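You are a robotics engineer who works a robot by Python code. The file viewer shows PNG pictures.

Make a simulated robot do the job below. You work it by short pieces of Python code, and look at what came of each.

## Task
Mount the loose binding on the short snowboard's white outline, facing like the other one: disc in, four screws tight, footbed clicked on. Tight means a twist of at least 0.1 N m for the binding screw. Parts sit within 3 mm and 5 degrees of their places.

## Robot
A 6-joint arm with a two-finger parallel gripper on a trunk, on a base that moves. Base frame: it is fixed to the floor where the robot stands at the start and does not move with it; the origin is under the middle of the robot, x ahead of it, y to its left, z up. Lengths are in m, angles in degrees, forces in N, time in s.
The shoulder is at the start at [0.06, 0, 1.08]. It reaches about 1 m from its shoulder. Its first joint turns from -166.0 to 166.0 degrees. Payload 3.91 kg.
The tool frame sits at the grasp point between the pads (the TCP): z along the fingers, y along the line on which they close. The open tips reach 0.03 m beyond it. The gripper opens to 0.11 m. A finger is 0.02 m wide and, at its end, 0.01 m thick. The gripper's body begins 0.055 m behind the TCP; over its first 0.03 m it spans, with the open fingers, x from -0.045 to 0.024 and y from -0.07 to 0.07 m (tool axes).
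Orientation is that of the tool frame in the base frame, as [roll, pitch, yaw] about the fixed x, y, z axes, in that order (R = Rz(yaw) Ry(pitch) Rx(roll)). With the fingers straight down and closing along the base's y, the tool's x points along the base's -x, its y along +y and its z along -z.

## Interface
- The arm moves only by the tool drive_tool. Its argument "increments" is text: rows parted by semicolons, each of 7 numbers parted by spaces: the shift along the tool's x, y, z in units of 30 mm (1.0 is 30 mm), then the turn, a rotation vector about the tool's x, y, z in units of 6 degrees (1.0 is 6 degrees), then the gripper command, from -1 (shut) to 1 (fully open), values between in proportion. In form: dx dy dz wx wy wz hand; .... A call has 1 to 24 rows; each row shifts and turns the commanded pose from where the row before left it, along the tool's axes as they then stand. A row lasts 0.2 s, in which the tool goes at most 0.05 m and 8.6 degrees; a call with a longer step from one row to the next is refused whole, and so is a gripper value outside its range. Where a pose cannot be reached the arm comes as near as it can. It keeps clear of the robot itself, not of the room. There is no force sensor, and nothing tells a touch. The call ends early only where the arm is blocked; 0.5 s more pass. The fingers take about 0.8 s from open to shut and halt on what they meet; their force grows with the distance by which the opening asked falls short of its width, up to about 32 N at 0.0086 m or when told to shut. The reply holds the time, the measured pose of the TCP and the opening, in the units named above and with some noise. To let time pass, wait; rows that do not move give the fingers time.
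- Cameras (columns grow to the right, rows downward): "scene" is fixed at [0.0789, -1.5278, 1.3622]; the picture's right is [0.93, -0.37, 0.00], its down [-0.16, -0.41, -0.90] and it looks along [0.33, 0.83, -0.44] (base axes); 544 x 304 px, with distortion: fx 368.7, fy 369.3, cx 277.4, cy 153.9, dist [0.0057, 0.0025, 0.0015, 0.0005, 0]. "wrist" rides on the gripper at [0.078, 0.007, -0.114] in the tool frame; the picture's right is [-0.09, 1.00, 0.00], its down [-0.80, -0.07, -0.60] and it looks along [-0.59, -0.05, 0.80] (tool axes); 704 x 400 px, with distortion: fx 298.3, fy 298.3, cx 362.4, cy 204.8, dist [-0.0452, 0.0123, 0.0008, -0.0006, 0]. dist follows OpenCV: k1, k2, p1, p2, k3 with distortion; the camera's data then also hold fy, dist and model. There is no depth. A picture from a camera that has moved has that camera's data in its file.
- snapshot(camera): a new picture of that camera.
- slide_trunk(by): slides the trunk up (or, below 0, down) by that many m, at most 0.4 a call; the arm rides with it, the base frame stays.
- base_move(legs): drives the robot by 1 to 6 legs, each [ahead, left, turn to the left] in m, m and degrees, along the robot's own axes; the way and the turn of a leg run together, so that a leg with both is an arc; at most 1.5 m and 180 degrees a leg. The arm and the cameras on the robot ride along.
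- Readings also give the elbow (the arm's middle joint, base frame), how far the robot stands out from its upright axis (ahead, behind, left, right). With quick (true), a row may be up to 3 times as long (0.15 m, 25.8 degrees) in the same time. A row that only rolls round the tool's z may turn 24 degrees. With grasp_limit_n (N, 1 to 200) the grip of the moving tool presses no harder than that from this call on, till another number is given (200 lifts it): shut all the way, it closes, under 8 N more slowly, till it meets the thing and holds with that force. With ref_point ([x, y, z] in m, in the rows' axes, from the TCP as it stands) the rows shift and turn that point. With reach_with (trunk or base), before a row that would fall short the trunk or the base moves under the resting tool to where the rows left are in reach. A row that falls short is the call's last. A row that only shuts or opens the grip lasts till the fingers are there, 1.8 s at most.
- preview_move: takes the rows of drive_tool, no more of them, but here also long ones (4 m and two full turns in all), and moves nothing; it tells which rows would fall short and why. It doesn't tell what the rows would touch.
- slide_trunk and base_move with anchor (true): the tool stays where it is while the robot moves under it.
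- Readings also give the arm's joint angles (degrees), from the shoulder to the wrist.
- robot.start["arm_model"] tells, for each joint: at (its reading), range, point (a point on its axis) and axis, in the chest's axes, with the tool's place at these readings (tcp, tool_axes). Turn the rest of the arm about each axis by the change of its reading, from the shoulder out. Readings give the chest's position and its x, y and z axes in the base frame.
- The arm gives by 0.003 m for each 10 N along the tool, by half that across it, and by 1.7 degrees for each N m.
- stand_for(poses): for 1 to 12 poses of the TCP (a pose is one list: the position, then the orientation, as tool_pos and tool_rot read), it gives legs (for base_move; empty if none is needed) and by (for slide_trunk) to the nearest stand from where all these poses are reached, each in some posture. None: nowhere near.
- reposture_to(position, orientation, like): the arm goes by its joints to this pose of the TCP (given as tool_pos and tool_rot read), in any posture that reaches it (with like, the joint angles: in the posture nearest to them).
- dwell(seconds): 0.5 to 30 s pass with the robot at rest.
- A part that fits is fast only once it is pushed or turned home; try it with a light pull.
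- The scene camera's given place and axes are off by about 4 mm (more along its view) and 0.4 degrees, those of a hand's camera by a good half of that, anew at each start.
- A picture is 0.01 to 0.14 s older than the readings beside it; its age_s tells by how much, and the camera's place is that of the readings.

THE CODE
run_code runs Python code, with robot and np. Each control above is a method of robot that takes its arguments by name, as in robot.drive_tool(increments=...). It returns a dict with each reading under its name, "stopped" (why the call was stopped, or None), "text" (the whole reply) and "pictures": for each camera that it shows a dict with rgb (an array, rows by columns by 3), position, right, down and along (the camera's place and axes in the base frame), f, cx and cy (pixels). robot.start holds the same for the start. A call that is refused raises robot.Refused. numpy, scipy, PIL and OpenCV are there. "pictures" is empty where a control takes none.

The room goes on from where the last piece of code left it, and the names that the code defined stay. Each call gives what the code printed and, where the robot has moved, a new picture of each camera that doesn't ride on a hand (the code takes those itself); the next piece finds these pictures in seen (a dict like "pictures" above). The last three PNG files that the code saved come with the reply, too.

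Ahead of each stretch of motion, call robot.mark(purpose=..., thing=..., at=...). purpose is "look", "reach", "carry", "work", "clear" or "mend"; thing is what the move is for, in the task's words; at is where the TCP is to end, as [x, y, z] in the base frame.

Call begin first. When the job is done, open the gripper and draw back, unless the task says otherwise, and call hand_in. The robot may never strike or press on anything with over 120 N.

Request:
begin()

```text
The code runs in /workdir/runs/start0.
clock: 0.0
tool_pos: [0.4972, -0.1037, 1.146]
tool_rot: [-180.0, 0.0, 180.0]
opening: 0.11
joint angles: [4.9, 21.4, 0.0, 84.4, 0.0, 74.2, -4.9]
elbow: [0.1721, -0.009, 1.4977]
trunk travel left (down, up): [-0.495, 0.045]
robot x, y, heading: [-0.0042, 0.0005, -0.0]
stands out: [0.543, 0.28, 0.28, 0.28]
chest position: [0.0015, -0.0009, 1.0797]
chest axes: [[1.0, 0.0, -0.0008], [0.0, 1.0, 0.0002], [0.0008, -0.0002, 1.0]]
at 0 s; pictures: scene
```

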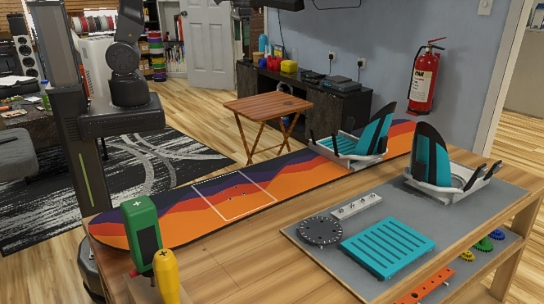

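```python
import numpy as np, cv2
from PIL import Image
print({k:(v if k!='pictures' else list(v)) for k,v in robot.start.items()})
s=robot.snapshot(camera='scene'); w=robot.snapshot(camera='wrist')
for n,r in (('scene',s),('wrist',w)):
    p=r['pictures'][n]
    print({k:v for k,v in p.items() if k!='rgb'})
    im=Image.fromarray(p['rgb']); im.resize((im.width*3,im.height*3) if n=='scene' else (im.width*2,im.height*2),Image.LANCZOS).save(n+'0.png')
print(w['text'])
```

```text
{'stopped': None, 'text': 'clock: 0.0\ntool_pos: [0.4972, -0.1037, 1.146]\ntool_rot: [-180.0, 0.0, 180.0]\nopening: 0.11\njoint angles: [4.9, 21.4, 0.0, 84.4, 0.0, 74.2, -4.9]\nelbow: [0.1721, -0.009, 1.4977]\ntrunk travel left (down, up): [-0.495, 0.045]\nrobot x, y, heading: [-0.0042, 0.0005, -0.0]\nstands out: [0.543, 0.28, 0.28, 0.28]\nchest position: [0.0015, -0.0009, 1.0797]\nchest axes: [[1.0, 0.0, -0.0008], [0.0, 1.0, 0.0002], [0.0008, -0.0002, 1.0]]', 'clock': 0.0, 'tool_pos': [0.4972, -0.1037, 1.146], 'tool_rot': [-180.0, 0.0, 180.0], 'opening': 0.11, 'joint angles': [4.9, 21.4, 0.0, 84.4, 0.0, 74.2, -4.9], 'elbow': [0.1721, -0.009, 1.4977], 'trunk travel left (down, up)': [-0.495, 0.045], 'robot x, y, heading': [-0.0042, 0.0005, -0.0], 'stands out': [0.543, 0.28, 0.28, 0.28], 'chest position': [0.0015, -0.0009, 1.0797], 'chest axes': [[1.0, 0.0, -0.0008], [0.0, 1.0, 0.0002], [0.0008, -0.0002, 1.0]], 'pictures': ['scene', 'wrist'], 'arm_model': {'at': [4.94, 21.43, 0.0, 84.42, 0.0, 74.16, -4.94], 'range': [[-164.0, 164.0], [-84.0, 118.0], [0.0, 0.0], [2.0, 152.0], [-164.0, 164.0], [-115.0, 115.0], [-172.0, 172.0]], 'point': [[0.0593, 0.0002, -0.1798], [0.0592, 0.0002, 0.0002], [0.106, -0.0038, 0.1203], [0.169, -0.0092, 0.4188], [0.2659, -0.0176, 0.3393], [0.4949, -0.1027, 0.2727], [0.495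, -0.1027, 0.2027]], 'axis': [[0.0008, -0.0002, -1.0], [0.086, 0.9963, -0.0002], [0.0, 0.0, 0.0], [0.086, 0.9963, -0.0002], [0.9586, -0.0828, -0.2723], [0.086, 0.9963, -0.0002], [0.0007, -0.0002, -1.0]], 'slides': [False, False, False, False, False, False, False], 'tcp': [0.4951, -0.1027, 0.0677], 'tool_axes': [[-1.0, 0.0, -0.0007], [0.0, 1.0, -0.0002], [0.0007, -0.0002, -1.0]]}}
{'position': array([ 0.0789, -1.5278,  1.3622]), 'right': array([ 0.9294, -0.369 ,  0.    ]), 'down': array([-0.1641, -0.4133, -0.8957]), 'along': array([ 0.3305,  0.8325, -0.4446]), 'f': 368.7, 'cx': 277.4, 'cy': 153.9, 'fy': 369.3, 'dist': array([0.0057, 0.0025, 0.0015, 0.0005, 0.    ]), 'model': 'radial', 'age_s': 0.054}
{'position': array([ 0.4208, -0.0955,  1.2606]), 'right': array([ 0.0875,  0.9961, -0.0017]), 'down': array([ 0.8003, -0.0693,  0.5956]), 'along': array([ 0.5932, -0.0534, -0.8033]), 'f': 298.3, 'cx': 362.4, 'cy': 204.8, 'fy': 298.3, 'dist': array([-0.0452,  0.0123,  0.0008, -0.0006,  0.    ]), 'model': 'radial', 'age_s': 0.021}
taken
at 0 s; pictures: scene0.png, wrist0.png
```

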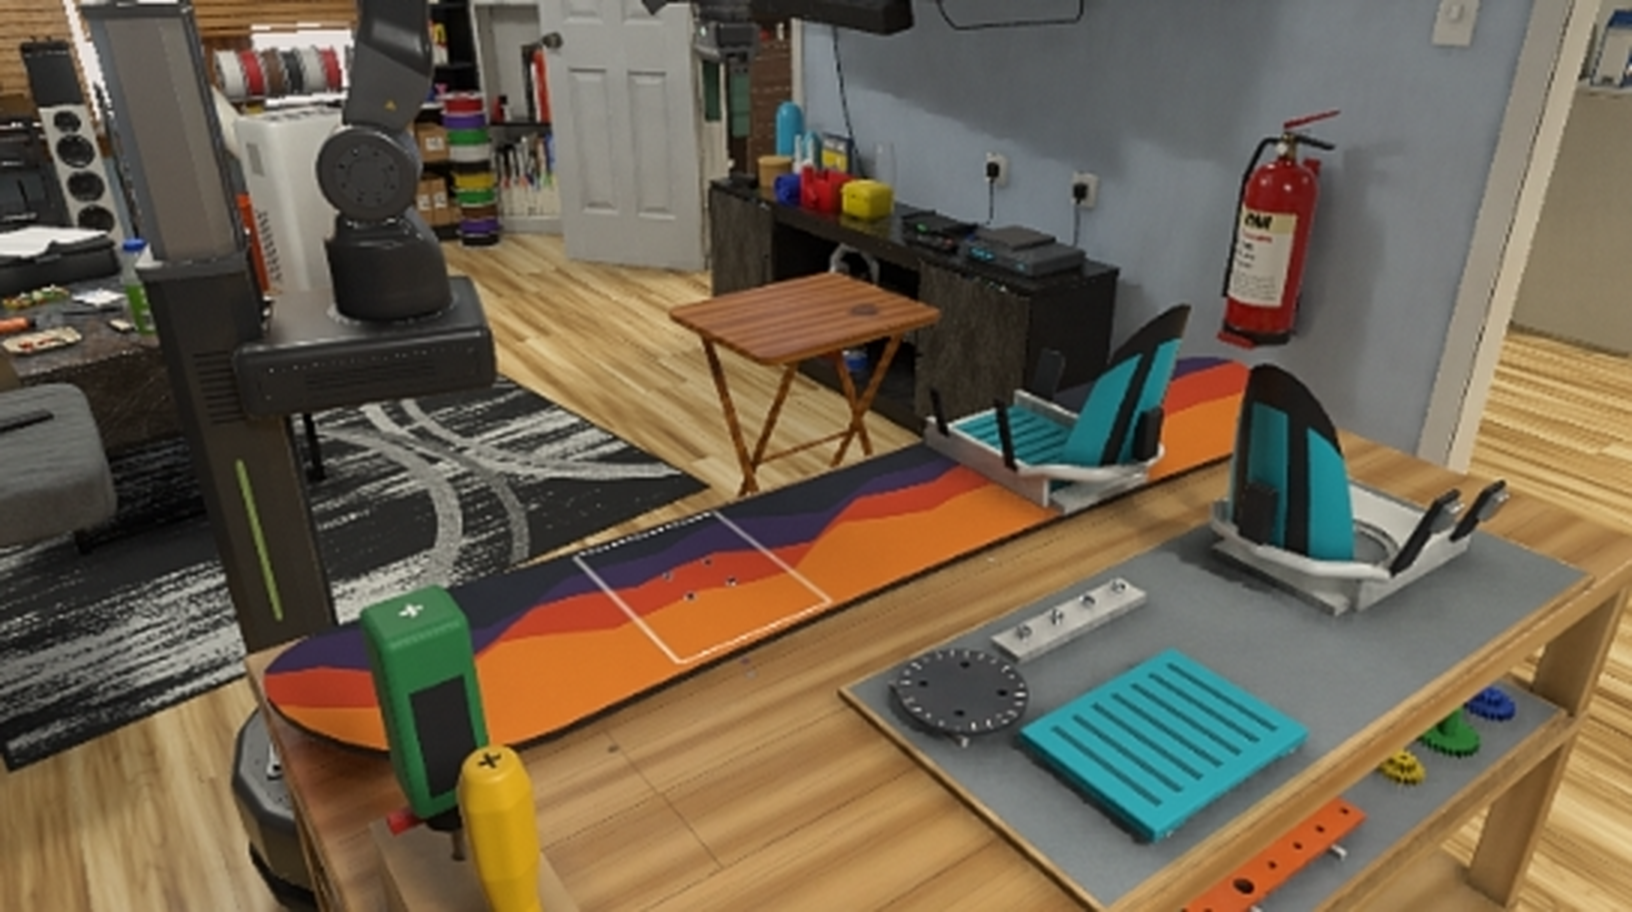

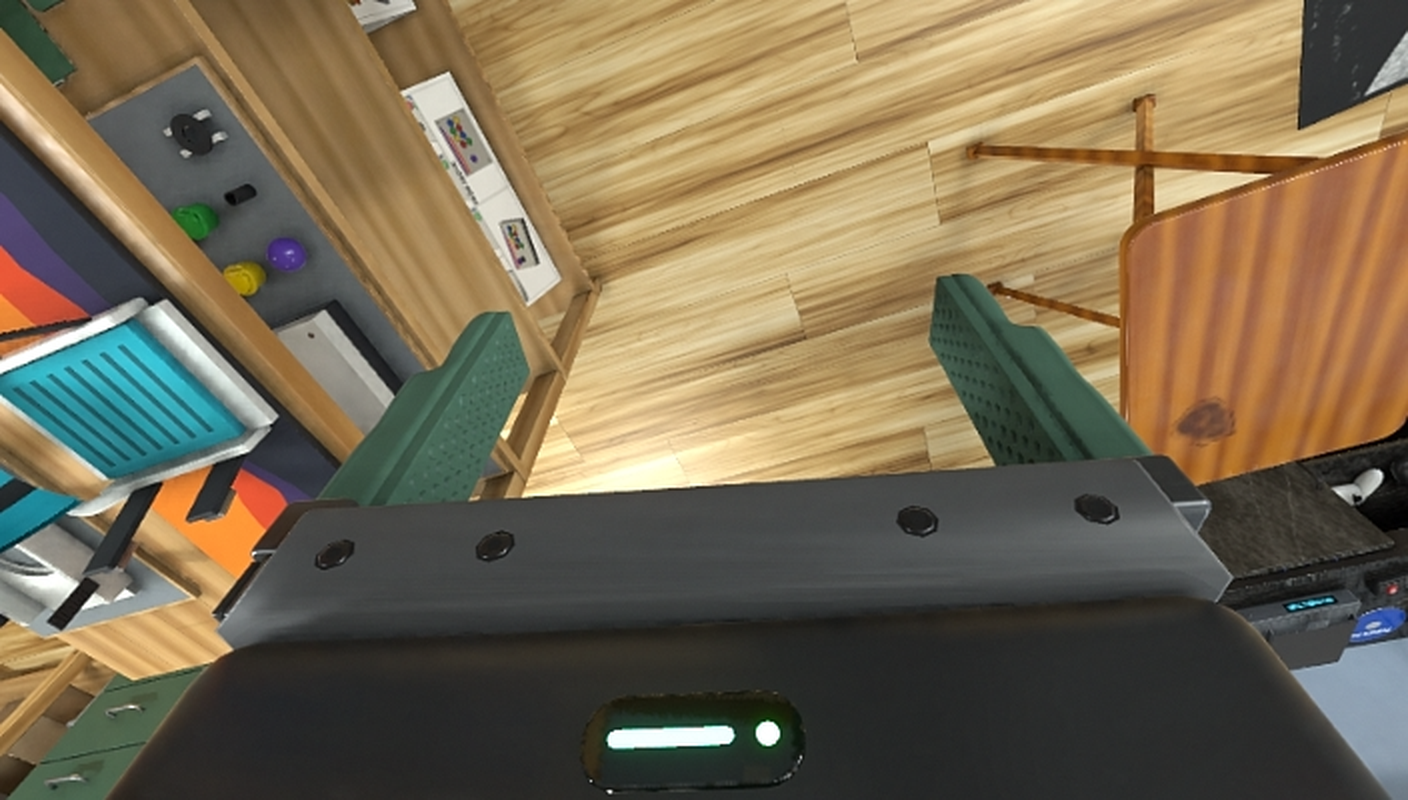

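```python
from scipy.spatial.transform import Rotation as Rot
def cam(p): 
    R=np.array([p['right'],p['down'],p['along']],float)
    K=np.array([[p['f'],0,p['cx']],[0,p['fy'],p['cy']],[0,0,1.]])
    return np.array(p['position'],float),R,K,np.array(p['dist'],float)
def ray(p,uv):
    c,R,K,d=cam(p)
    n=cv2.undistortPoints(np.array(uv,float).reshape(-1,1,2),K,d).reshape(-1,2)
    v=np.c_[n,np.ones(len(n))]@R
    return c,v/np.linalg.norm(v,axis=1)[:,None]
def onz(p,uv,z):
    c,v=ray(p,uv); return c+v*((z-c[2])/v[:,2])[:,None]
def proj(p,X):
    c,R,K,d=cam(p); Y=(np.array(X,float).reshape(-1,3)-c)@R.T
    return cv2.projectPoints(Y,np.zeros(3),np.zeros(3),K,d)[0].reshape(-1,2)
def tri(*obs):
    A=np.zeros((3,3));b=np.zeros(3);L=[]
    for p,uv in obs:
        c,v=ray(p,uv);v=v[0];M=np.eye(3)-np.outer(v,v);A+=M;b+=M@c;L.append((c,M))
    X=np.linalg.solve(A,b); return X,[round(float(np.linalg.norm(M@(X-c))),4) for c,M in L]
def snap(n,k=1):
    ps=[robot.snapshot(camera=n)['pictures'][n] for i in range(k)]
    p=dict(ps[-1]); p['rgb']=np.mean([q['rgb'].astype(float) for q in ps],0).round().astype(np.uint8)
    for key in ('position','right','down','along'): p[key]=np.mean([q[key] for q in ps],0)
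    return p
def crop(p,box,s,name,grid=20,pts=None):
    x0,y0,x1,y1=box
    im=np.array(Image.fromarray(p['rgb']).crop(box).resize((int((x1-x0)*s),int((y1-y0)*s)),Image.BICUBIC)).copy()
    if grid:
        for x in range((x0//grid+1)*grid,x1,grid):
            X=int((x-x0+.5)*s); cv2.line(im,(X,0),(X,8),(255,255,0),1); cv2.putText(im,str(x),(X-12,20),0,.4,(255,255,0),1)
        for y in range((y0//grid+1)*grid,y1,grid):
            Y=int((y-y0+.5)*s); cv2.line(im,(0,Y),(8,Y),(255,255,0),1); cv2.putText(im,str(y),(10,Y+4),0,.4,(255,255,0),1)
    if pts is not None:
        for u,v in pts:
            if abs(u)<5000 and abs(v)<5000: cv2.circle(im,(int(round((u-x0+.5)*s)),int(round((v-y0+.5)*s))),2,(255,0,255),-1)
    Image.fromarray(im).save(name)
S0=snap('scene',8); W0=snap('wrist',6)
crop(S0,(290,90,544,220),6,'a.png'); crop(S0,(260,180,460,304),7,'b.png'); crop(S0,(70,160,290,304),7,'c.png')
```

```text
at 0 s; pictures: a.png, b.png, c.png
```

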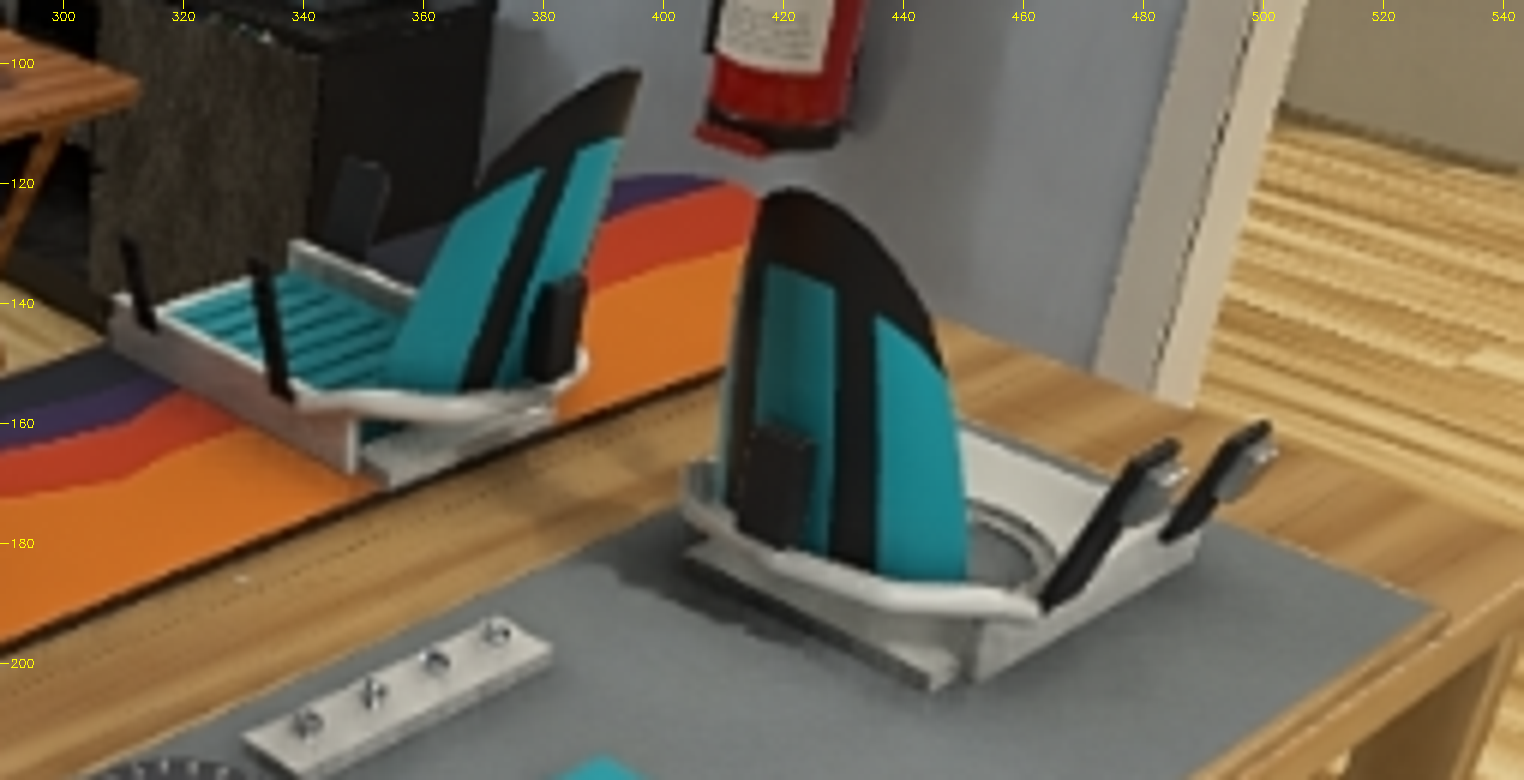

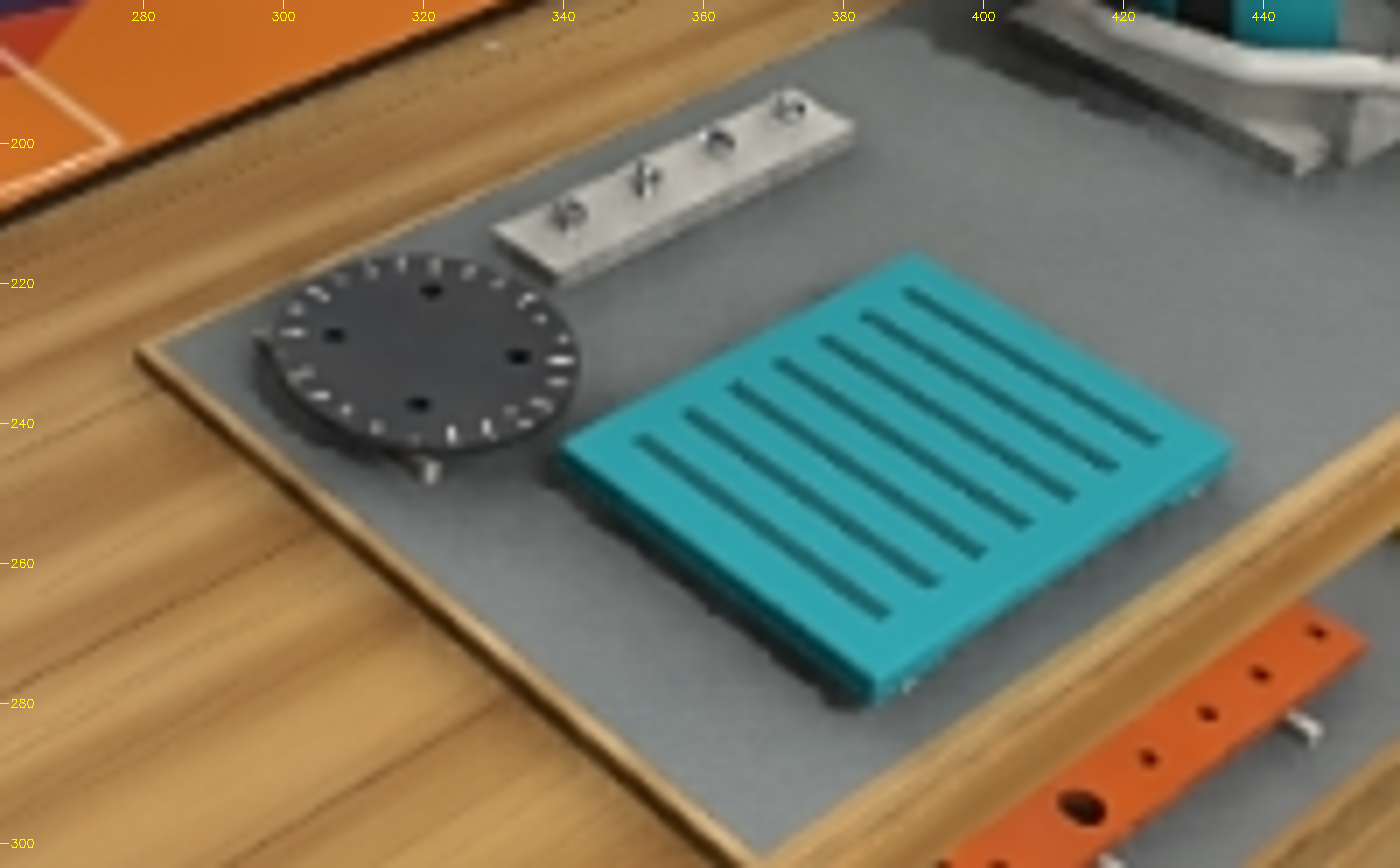

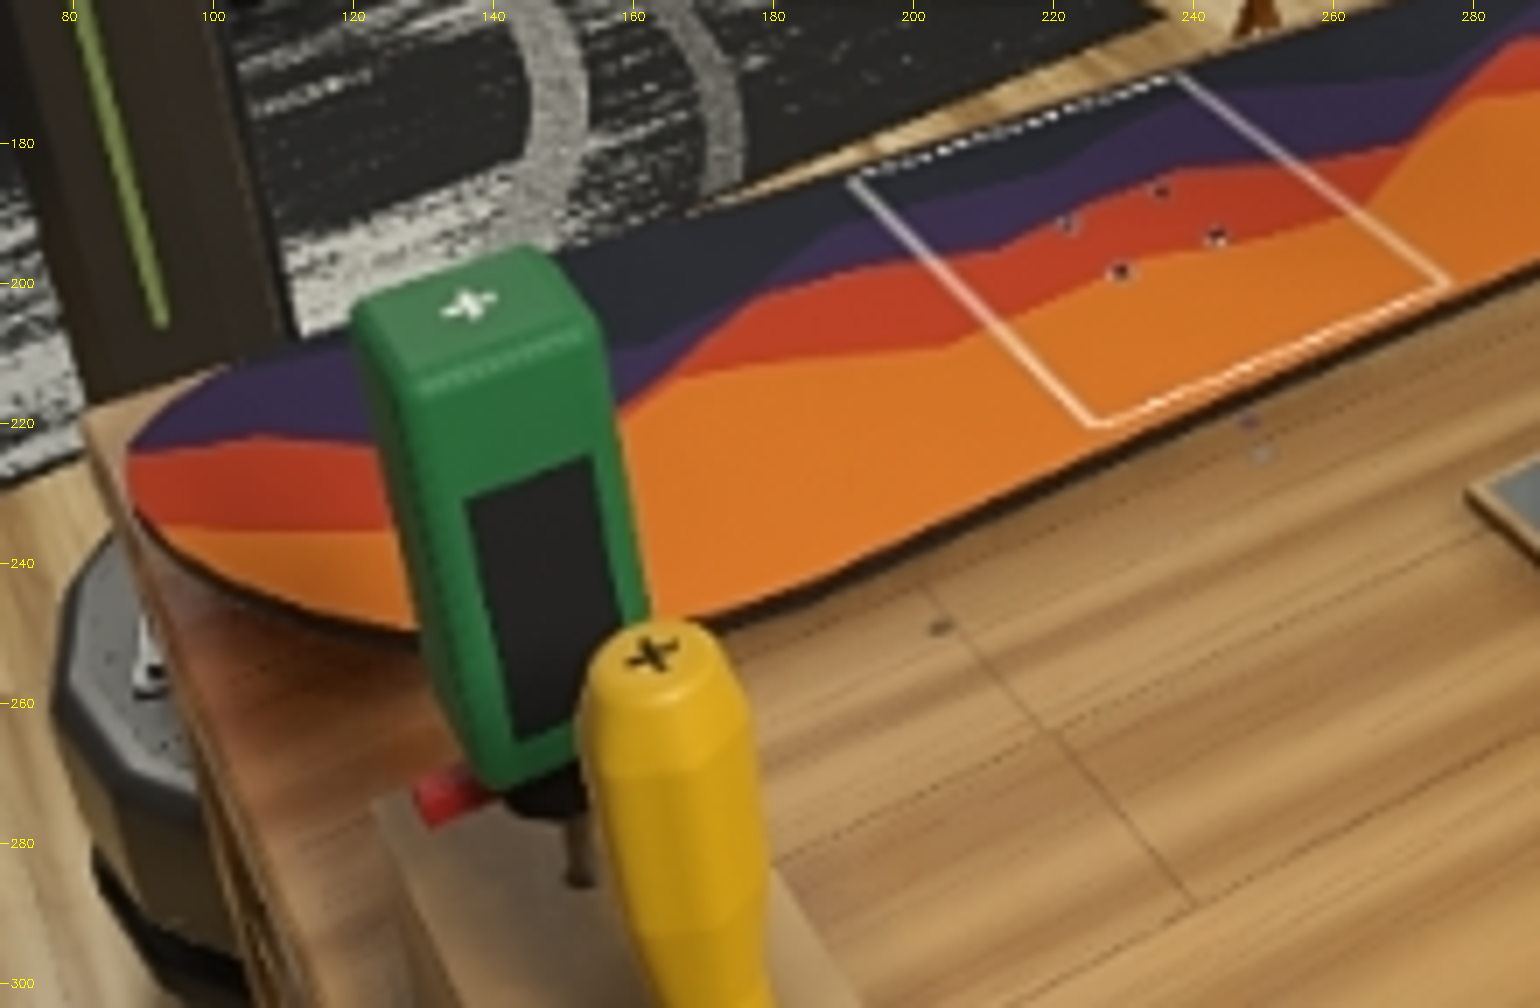

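```python
crop(W0,(0,130,200,330),6,'a.png'); crop(S0,(295,95,405,175),12,'b.png',10)
```

```text
at 0 s; pictures: a.png, b.png
```

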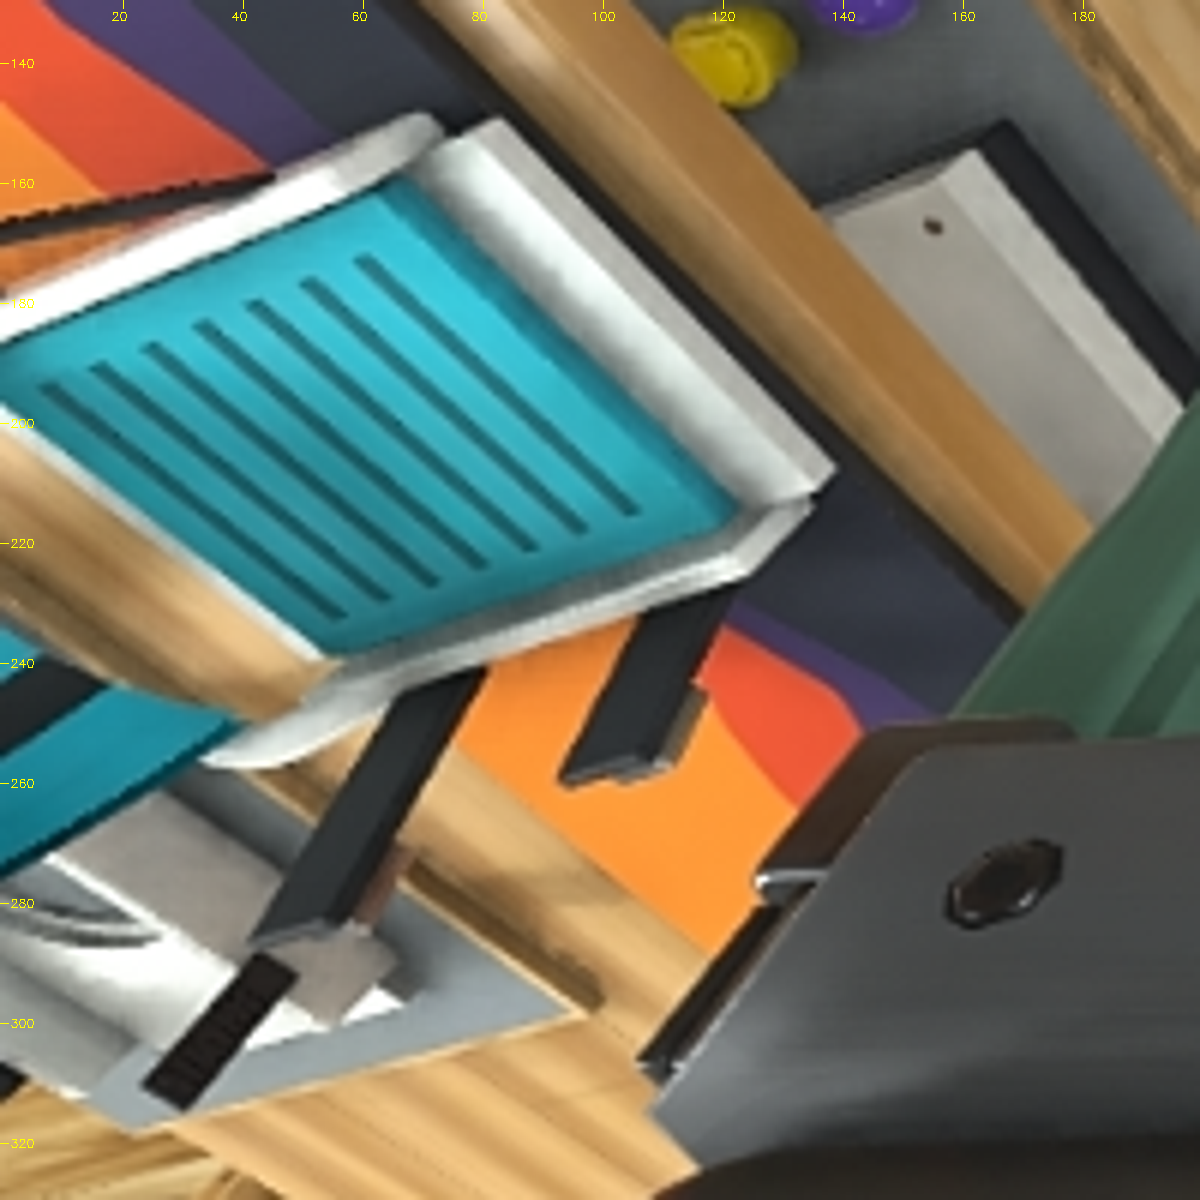

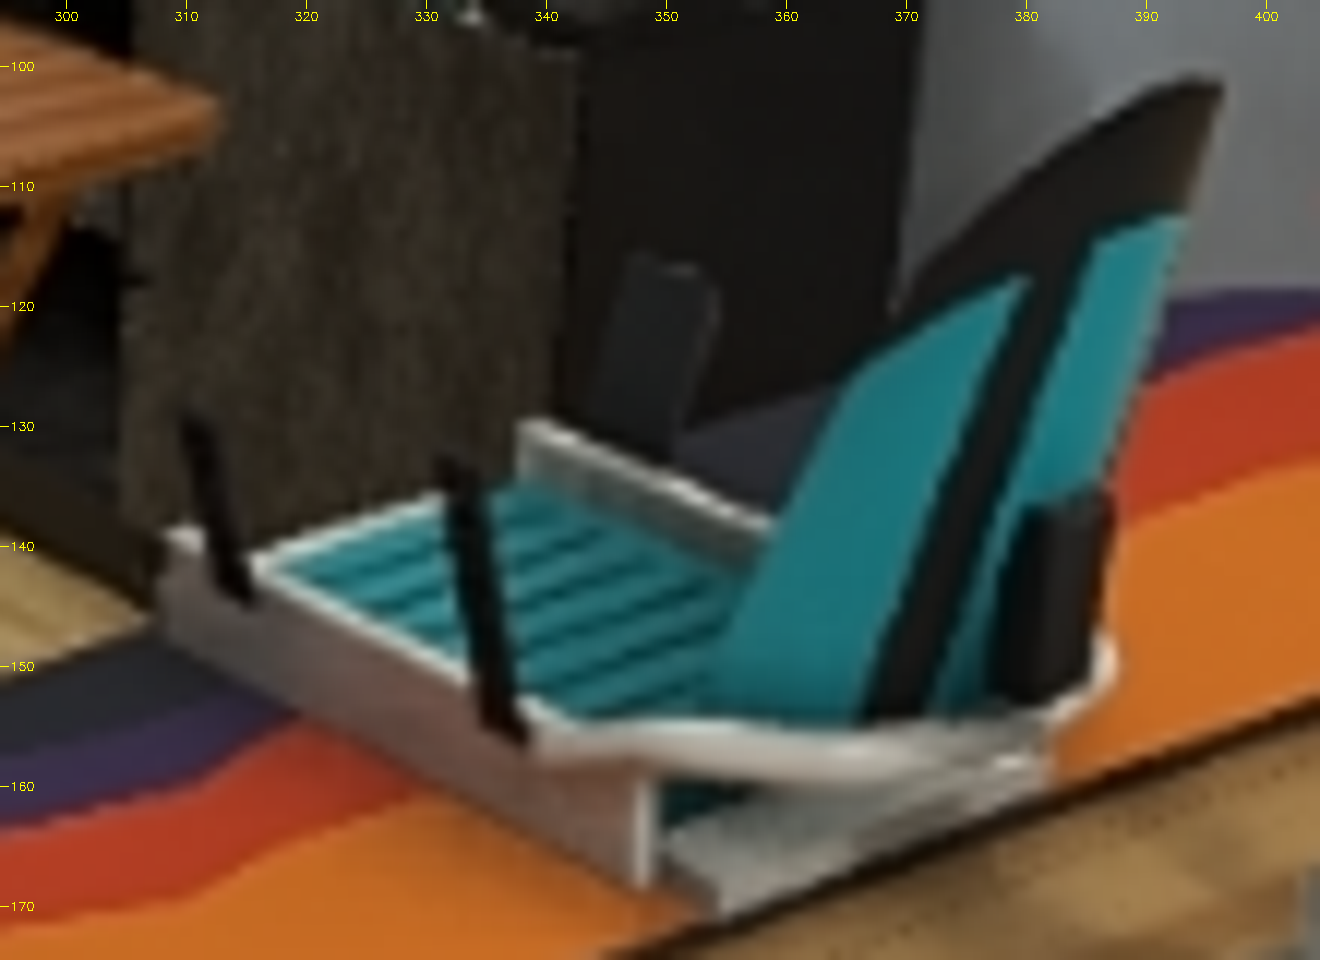

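```python
print('wall far toe top',tri((S0,(338.5,129.7)),(W0,(122.5,224))))
print('wall near toe top',tri((S0,(309.5,139)),(W0,(69.5,150))))
print('tray far corner',tri((S0,(530,190.5)),(W0,(22,318))))
print('footbed corner',tri((S0,(338,135)),(W0,(122,216))))
for z in (0.72,0.74,0.76,0.78,0.8):
    h=onz(S0,[(222,191.5),(235.3,186.7),(243.3,193.2),(229.6,198.3)],z); print(z,h.mean(0).round(3),np.linalg.norm(h-np.roll(h,1,0),axis=1).round(4))
```

```text
wall far toe top (array([ 0.7013772 , -0.52869851,  0.88155232]), [0.0035, 0.0035])
wall near toe top (array([ 0.57584126, -0.54770195,  0.87013808]), [0.0049, 0.0049])
tray far corner (array([ 0.99877664, -1.00470651,  0.84934426]), [0.0031, 0.0031])
footbed corner (array([ 0.69581137, -0.53709415,  0.86610727]), [0.0034, 0.0034])
0.72 [ 0.318 -0.531  0.72 ] [0.0496 0.05   0.0499 0.0504]
0.74 [ 0.311 -0.562  0.74 ] [0.048  0.0484 0.0483 0.0488]
0.76 [ 0.303 -0.593  0.76 ] [0.0465 0.0468 0.0468 0.0473]
0.78 [ 0.296 -0.625  0.78 ] [0.0449 0.0453 0.0452 0.0457]
0.8 [ 0.288 -0.656  0.8  ] [0.0434 0.0437 0.0437 0.0441]
at 0 s; pictures: none, as the robot has not moved
```

```python
np.set_printoptions(precision=4,suppress=True,linewidth=150)
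zb=0.847
print('holes',onz(S0,[(222,191.5),(235.3,186.7),(243.3,193.2),(229.6,198.3)],zb))
print('outline',onz(S0,[(191,185.3),(237.5,170.5),(276.3,200),(226,220.5)],zb))
print('mounted base',onz(S0,[(307.5,147),(348,168),(354.5,170.5),(382,159)],zb))
zt=0.845
print('tray',onz(S0,[(279,230),(368,304),(530,190.5)],zt))
print('loose',onz(S0,[(403.5,183),(445,204.5),(451.5,203),(488.5,182.5)],zt))
print('disc',onz(S0,[(307.3,227.3),(321.3,221),(333.7,230.5),(319.3,237.3)],zt+.012))
print('screws',onz(S0,[(340.7,210),(351.7,205),(362,199.7),(372.3,195)],zt+.012))
print('footbed',onz(S0,[(339.5,243),(390,215.5),(436,243.5),(384.5,277)],zt+.012))
print('table corner',onz(S0,[(81.5,218),(106,304),(447,143),(544,179)],0.838))
for z in (1.0,1.03,1.06,1.09): print(z,'drivers',onz(S0,[(136.5,203),(162.7,253)],z))
for z in (0.88,.9,.92): print(z,'stand',onz(S0,[(152,286),(122.5,274.5)],z))
print('highback',onz(S0,[(421,120.5)],1.02), onz(S0,[(421,120.5)],1.0))
```

```text
holes [[ 0.2464 -0.7143  0.847 ]
 [ 0.2852 -0.7041  0.847 ]
 [ 0.2956 -0.7427  0.847 ]
 [ 0.2565 -0.7528  0.847 ]]
outline [[ 0.1767 -0.6532  0.847 ]
 [ 0.3154 -0.6205  0.847 ]
 [ 0.3634 -0.8036  0.847 ]
 [ 0.2247 -0.8396  0.847 ]]
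mounted base [[ 0.5719 -0.5523  0.847 ]
 [ 0.6193 -0.7248  0.847 ]
 [ 0.6287 -0.7447  0.847 ]
 [ 0.7461 -0.7133  0.847 ]]
tray [[ 0.3262 -0.9145  0.845 ]
 [ 0.3939 -1.1596  0.845 ]
 [ 1.0001 -1.0028  0.845 ]]
loose [[ 0.7167 -0.8508  0.845 ]
 [ 0.7447 -0.9722  0.845 ]
 [ 0.7646 -0.973   0.845 ]
 [ 0.9336 -0.9331  0.845 ]]
disc [[ 0.3818 -0.9429  0.857 ]
 [ 0.4211 -0.934   0.857 ]
 [ 0.4303 -0.974   0.857 ]
 [ 0.3906 -0.9828  0.857 ]]
screws [[ 0.4836 -0.9129  0.857 ]
 [ 0.5188 -0.9046  0.857 ]
 [ 0.5547 -0.8941  0.857 ]
 [ 0.5907 -0.8855  0.857 ]]
footbed [[ 0.4211 -1.0145  0.857 ]
 [ 0.5781 -0.9736  0.857 ]
 [ 0.6058 -1.0888  0.857 ]
 [ 0.45   -1.1273  0.857 ]]
table corner [[-0.088  -0.6909  0.838 ]
 [-0.0294 -0.9845  0.838 ]
 [ 1.0348 -0.6807  0.838 ]
 [ 1.1057 -0.9674  0.838 ]]
1.0 drivers [[ 0.0492 -0.9372  1.    ]
 [ 0.0777 -1.0851  1.    ]]
1.03 drivers [[ 0.0517 -0.9861  1.03  ]
 [ 0.0778 -1.1217  1.03  ]]
1.06 drivers [[ 0.0541 -1.035   1.06  ]
 [ 0.0779 -1.1584  1.06  ]]
1.09 drivers [[ 0.0566 -1.0839  1.09  ]
 [ 0.078  -1.1951  1.09  ]]
0.88 stand [[ 0.0514 -1.0163  0.88  ]
 [ 0.0052 -0.9691  0.88  ]]
0.9 stand [[ 0.0526 -1.0375  0.9   ]
 [ 0.0082 -0.9923  0.9   ]]
0.92 stand [[ 0.0537 -1.0587  0.92  ]
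 [ 0.0113 -1.0155  0.92  ]]
highback [[ 0.7444 -0.8439  1.02  ]] [[ 0.7833 -0.8039  1.    ]]
at 0 s; pictures: none, as the robot has not moved
```

```python
th=np.radians(14.5); U=np.array([np.cos(th),np.sin(th),0]); V=np.array([-np.sin(th),np.cos(th),0]); Z=np.array([0,0,1.])
RT=np.array([U,V,Z]).T
def T(X): return np.array(X,float)@RT      # base -> table
def B(X): return np.array(X,float)@RT.T    # table -> base
print(T(onz(W0,[(10,32),(86,130),(182,219)],0.838)))
print(T(onz(W0,[(0,63),(69,130),(170,232)],0.847)))
print(T(onz(S0,[(81.5,218),(106,304),(447,143),(544,179)],0.838)))
def Rdown(yaw):  # yaw: table-frame heading of the tool's -x (camera's look direction)
    a=th+np.radians(yaw); x=-np.array([np.cos(a),np.sin(a),0]); z=-Z; return np.array([x,np.cross(z,x),z]).T
def rpy(R): return Rot.from_matrix(R).as_euler('xyz',degrees=True)
def P6(t,R): return [float(a) for a in list(B(t))+list(rpy(R))]
poses=[P6([0.576,-1.005,0.9],Rdown(-180)),P6([0.49,-1.07,1.0],Rdown(-180)),P6([0.08,-0.773,0.88],Rdown(-90)),P6([-0.206,-1.01,1.12],Rdown(-90)),P6([0.235,-1.146,0.88],Rdown(-90))]
print(robot.stand_for(poses=poses)['text'])
crop(W0,(0,0,352,200),4,'a.png')
```

```text
[[ 0.2711 -0.6336  0.838 ]
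 [ 0.4032 -0.6539  0.838 ]
 [ 0.5978 -0.63    0.838 ]]
[[ 0.2936 -0.6727  0.847 ]
 [ 0.3937 -0.6689  0.847 ]
 [ 0.6115 -0.6643  0.847 ]]
[[-0.2582 -0.6469  0.838 ]
 [-0.275  -0.9458  0.838 ]
 [ 0.8314 -0.9181  0.838 ]
 [ 0.8283 -1.2134  0.838 ]]
legs: None
by: None
at 0 s; pictures: scene, a.png
```

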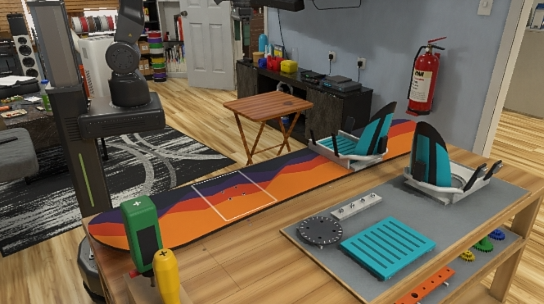

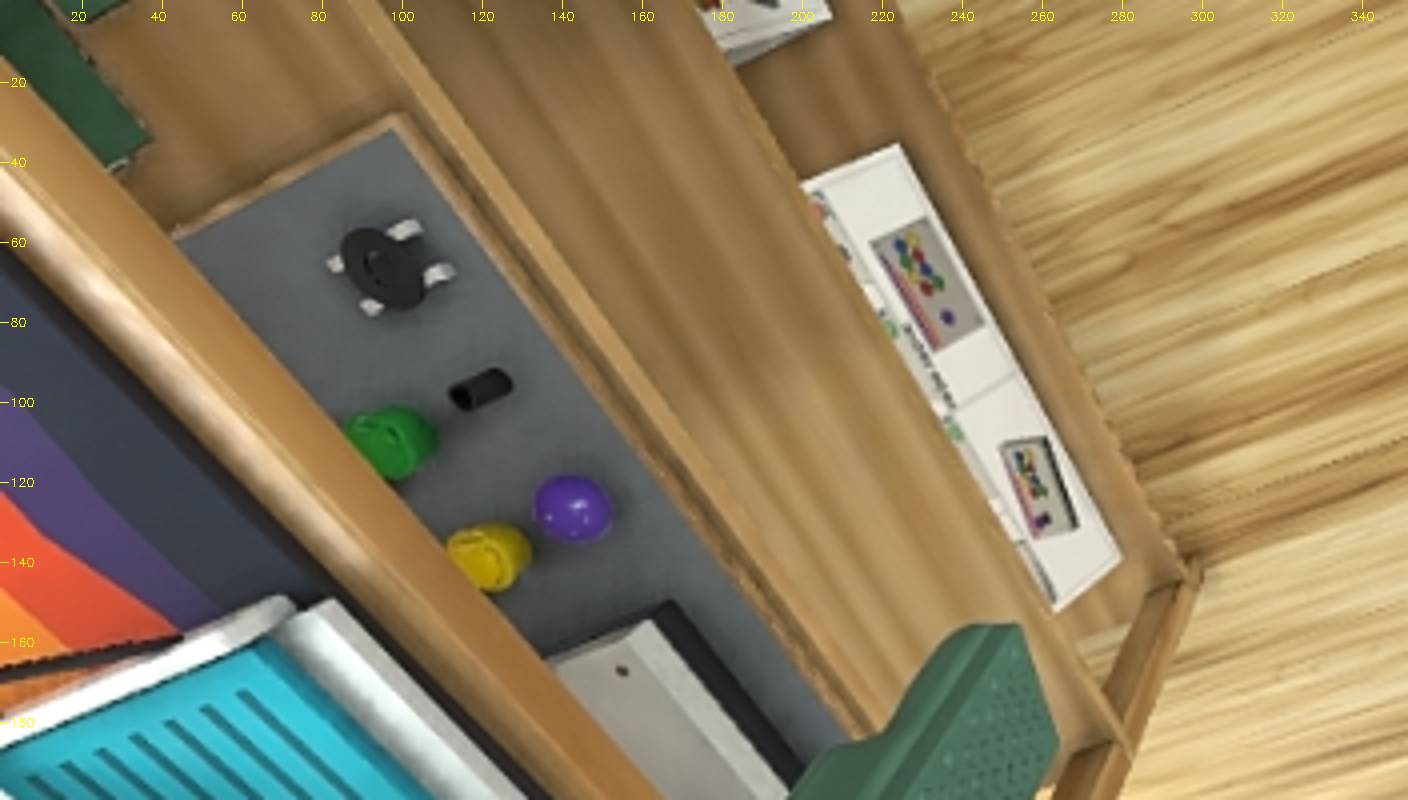

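```python
from scipy.optimize import least_squares
AM=robot.start['arm_model']; J=[0,1,3,4,5,6]
q0=np.array(AM['at'])[J]; QP=np.array(AM['point'])[J]; QA=np.array(AM['axis'])[J]; QA/=np.linalg.norm(QA,axis=1)[:,None]; QR=np.array(AM['range'])[J]
def fk(q):
    p=np.array(AM['tcp']); R=np.array(AM['tool_axes']).T
    for i in range(5,-1,-1):
        r=Rot.from_rotvec(QA[i]*np.radians(q[i]-q0[i])).as_matrix(); p=QP[i]+r@(p-QP[i]); R=r@R
    return p,R
def ik(p,R,chest,Rc,qi=None):
    pc=Rc.T@(p-chest); Rt=Rc.T@R
    def f(q):
        a,b=fk(q); return np.r_[(a-pc)*10,Rot.from_matrix(b@Rt.T).as_rotvec()]
    r=least_squares(f,np.clip(q0 if qi is None else qi,QR[:,0]+.1,QR[:,1]-.1),bounds=(QR[:,0],QR[:,1])); return r.x.round(1),round(float(np.linalg.norm(r.fun)),4)
Rc=Rot.from_euler('z',14.5-90,degrees=True).as_matrix()
for zc in (1.08,1.12):
  ch=B([0.2,-0.33,zc])
  for n,t,y in [('wall',[0.576,-1.005,0.9],0),('hb',[0.49,-1.07,1.05],-90),('holes',[0.08,-0.773,0.88],-90),('holes hi',[0.08,-0.773,1.1],-90),('drv',[-0.206,-1.01,1.10],-90),('foot',[0.235,-1.146,0.88],-90),('disc',[.153,-1.03,.88],-90)]:
    print(zc,n,ik(B(t),Rdown(y),ch,Rc))
print(B([0.2,-0.33,0]))
```

```text
1.08 wall (array([-36.6,  71.5,  36.6,   0. ,  71.9, -53.5]), 0.0)
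1.08 hb (array([-28.1,  66.9,  21.5,   0. ,  91.6,  28.1]), 0.0)
1.08 holes (array([  8.1,  44.3, 106.4,   0. ,  29.4,  -8.1]), 0.0)
1.08 holes hi (array([ 8.1, 19. , 96.2,  0. , 64.9, -8.1]), 0.0)
1.08 drv (array([ 28.2,  66.9,  13.7,  -0. ,  99.5, -28.2]), 0.0)
1.08 foot (array([-7.6, 79.3, 22.8,  0. , 77.9,  7.5]), 0.0)
1.08 disc (array([-1.6, 63.2, 59. ,  0. , 57.8,  1.6]), 0.0)
1.12 wall (array([-36.6,  74.6,  36.7,   0. ,  68.7, -53.5]), 0.0)
1.12 hb (array([-28.1,  68.2,  25.2,   0. ,  86.6,  28.1]), 0.0)
1.12 holes (array([  8.1,  50.1, 106.2,   0. ,  23.8,  -8.1]), 0.0)
1.12 holes hi (array([ 8.1, 22.4, 99.4,  0. , 58.2, -8.1]), 0.0)
1.12 drv (array([ 28.2,  67.2,  19.5,  -0. ,  93.4, -28.2]), 0.0)
1.12 foot (array([-7.6, 82.5, 22.4,  0. , 75.1,  7.5]), 0.0)
1.12 disc (array([-1.6, 66.9, 58.8,  0. , 54.4,  1.6]), 0.0)
[ 0.2763 -0.2694  0.    ]
at 0 s; pictures: none, as the robot has not moved
```

```python
robot.mark(purpose='reach',thing='loose binding',at=[0.30,-0.78,1.146])
r=robot.base_move(legs=[[0.23,-0.02,-42]]); print(r['text'])
W1=snap('wrist',4); crop(W1,(0,0,704,400),2,'a.png',50)
```

```text
clock: 2.2
tool_pos: [0.4959, -0.5099, 1.1464]
tool_rot: [179.8, -0.1, 137.7]
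opening: 0.11
joint angles: [5.0, 21.3, 0.0, 84.5, 0.1, 74.3, -5.0]
elbow: [0.3183, -0.2192, 1.4988]
trunk travel left (down, up): [-0.495, 0.045]
robot x, y, heading: [0.1946, -0.0953, -42.2]
stands out: [0.544, 0.28, 0.28, 0.28]
chest position: [0.1994, -0.0998, 1.0802]
chest axes: [[0.7396, -0.6731, -0.002], [0.6731, 0.7396, 0.0005], [0.0011, -0.0017, 1.0]]
at 2 s; pictures: scene, a.png
```

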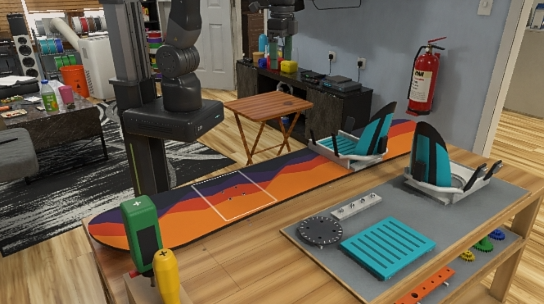

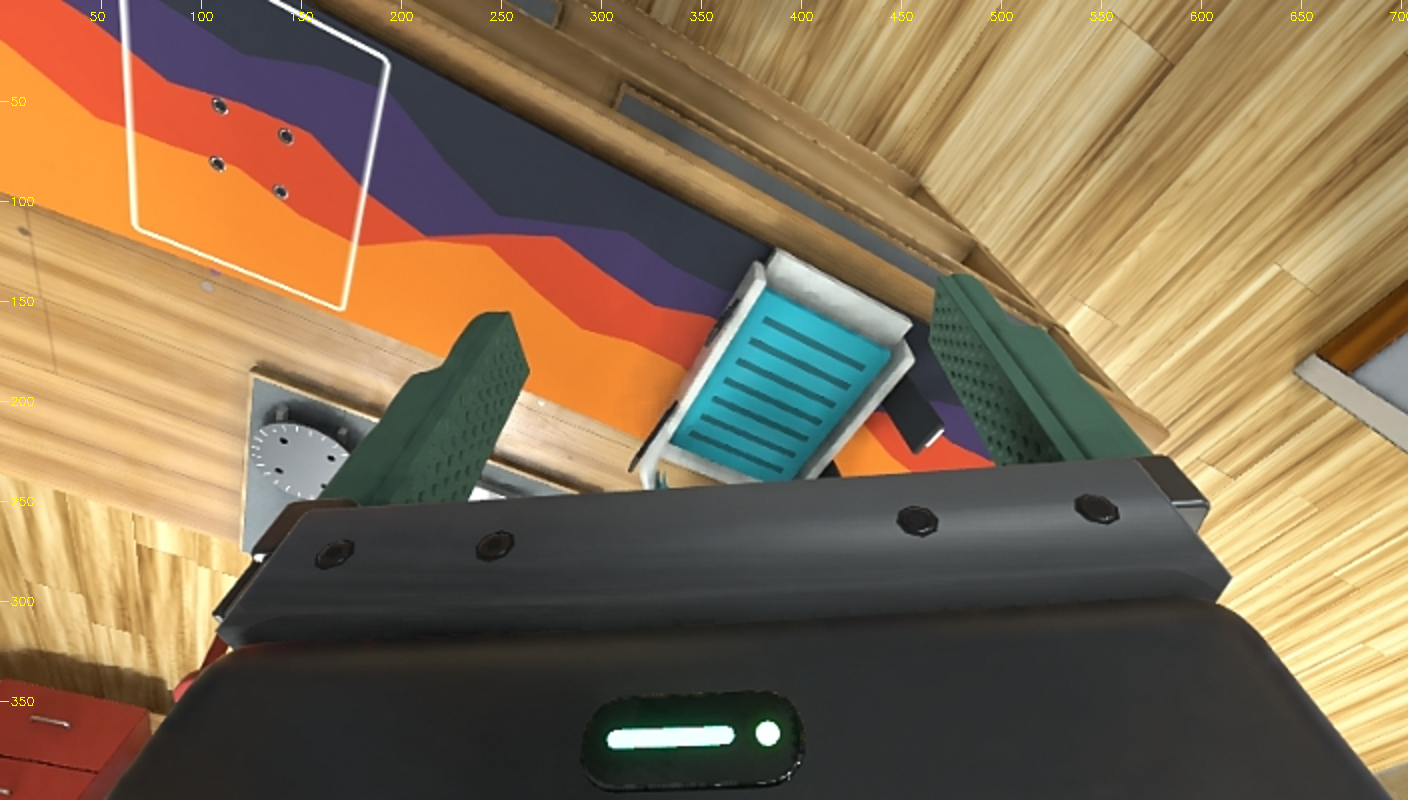

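```python
hs=[(222,191.5),(235.3,186.7),(243.3,193.2),(229.6,198.3)]; hw=[(109.6,52.3),(142.7,67.5),(140.3,95.5),(108.6,81.3)]
for a,b in zip(hs,hw):
    X,e=tri((S0,a),(W1,b)); print(T(X),e)
crop(W1,(150,0,500,200),4,'a.png'); crop(W1,(110,170,200,280),10,'b.png'); crop(W1,(300,110,490,260),7,'c.png')
```

```text
[ 0.0597 -0.754   0.8473] [0.0003, 0.0003]
[ 0.0998 -0.7539  0.8474] [0.0005, 0.0005]
[ 0.1002 -0.7944  0.8476] [0.0006, 0.0006]
[ 0.0597 -0.7941  0.8475] [0.0004, 0.0004]
at 2 s; pictures: a.png, b.png, c.png
```

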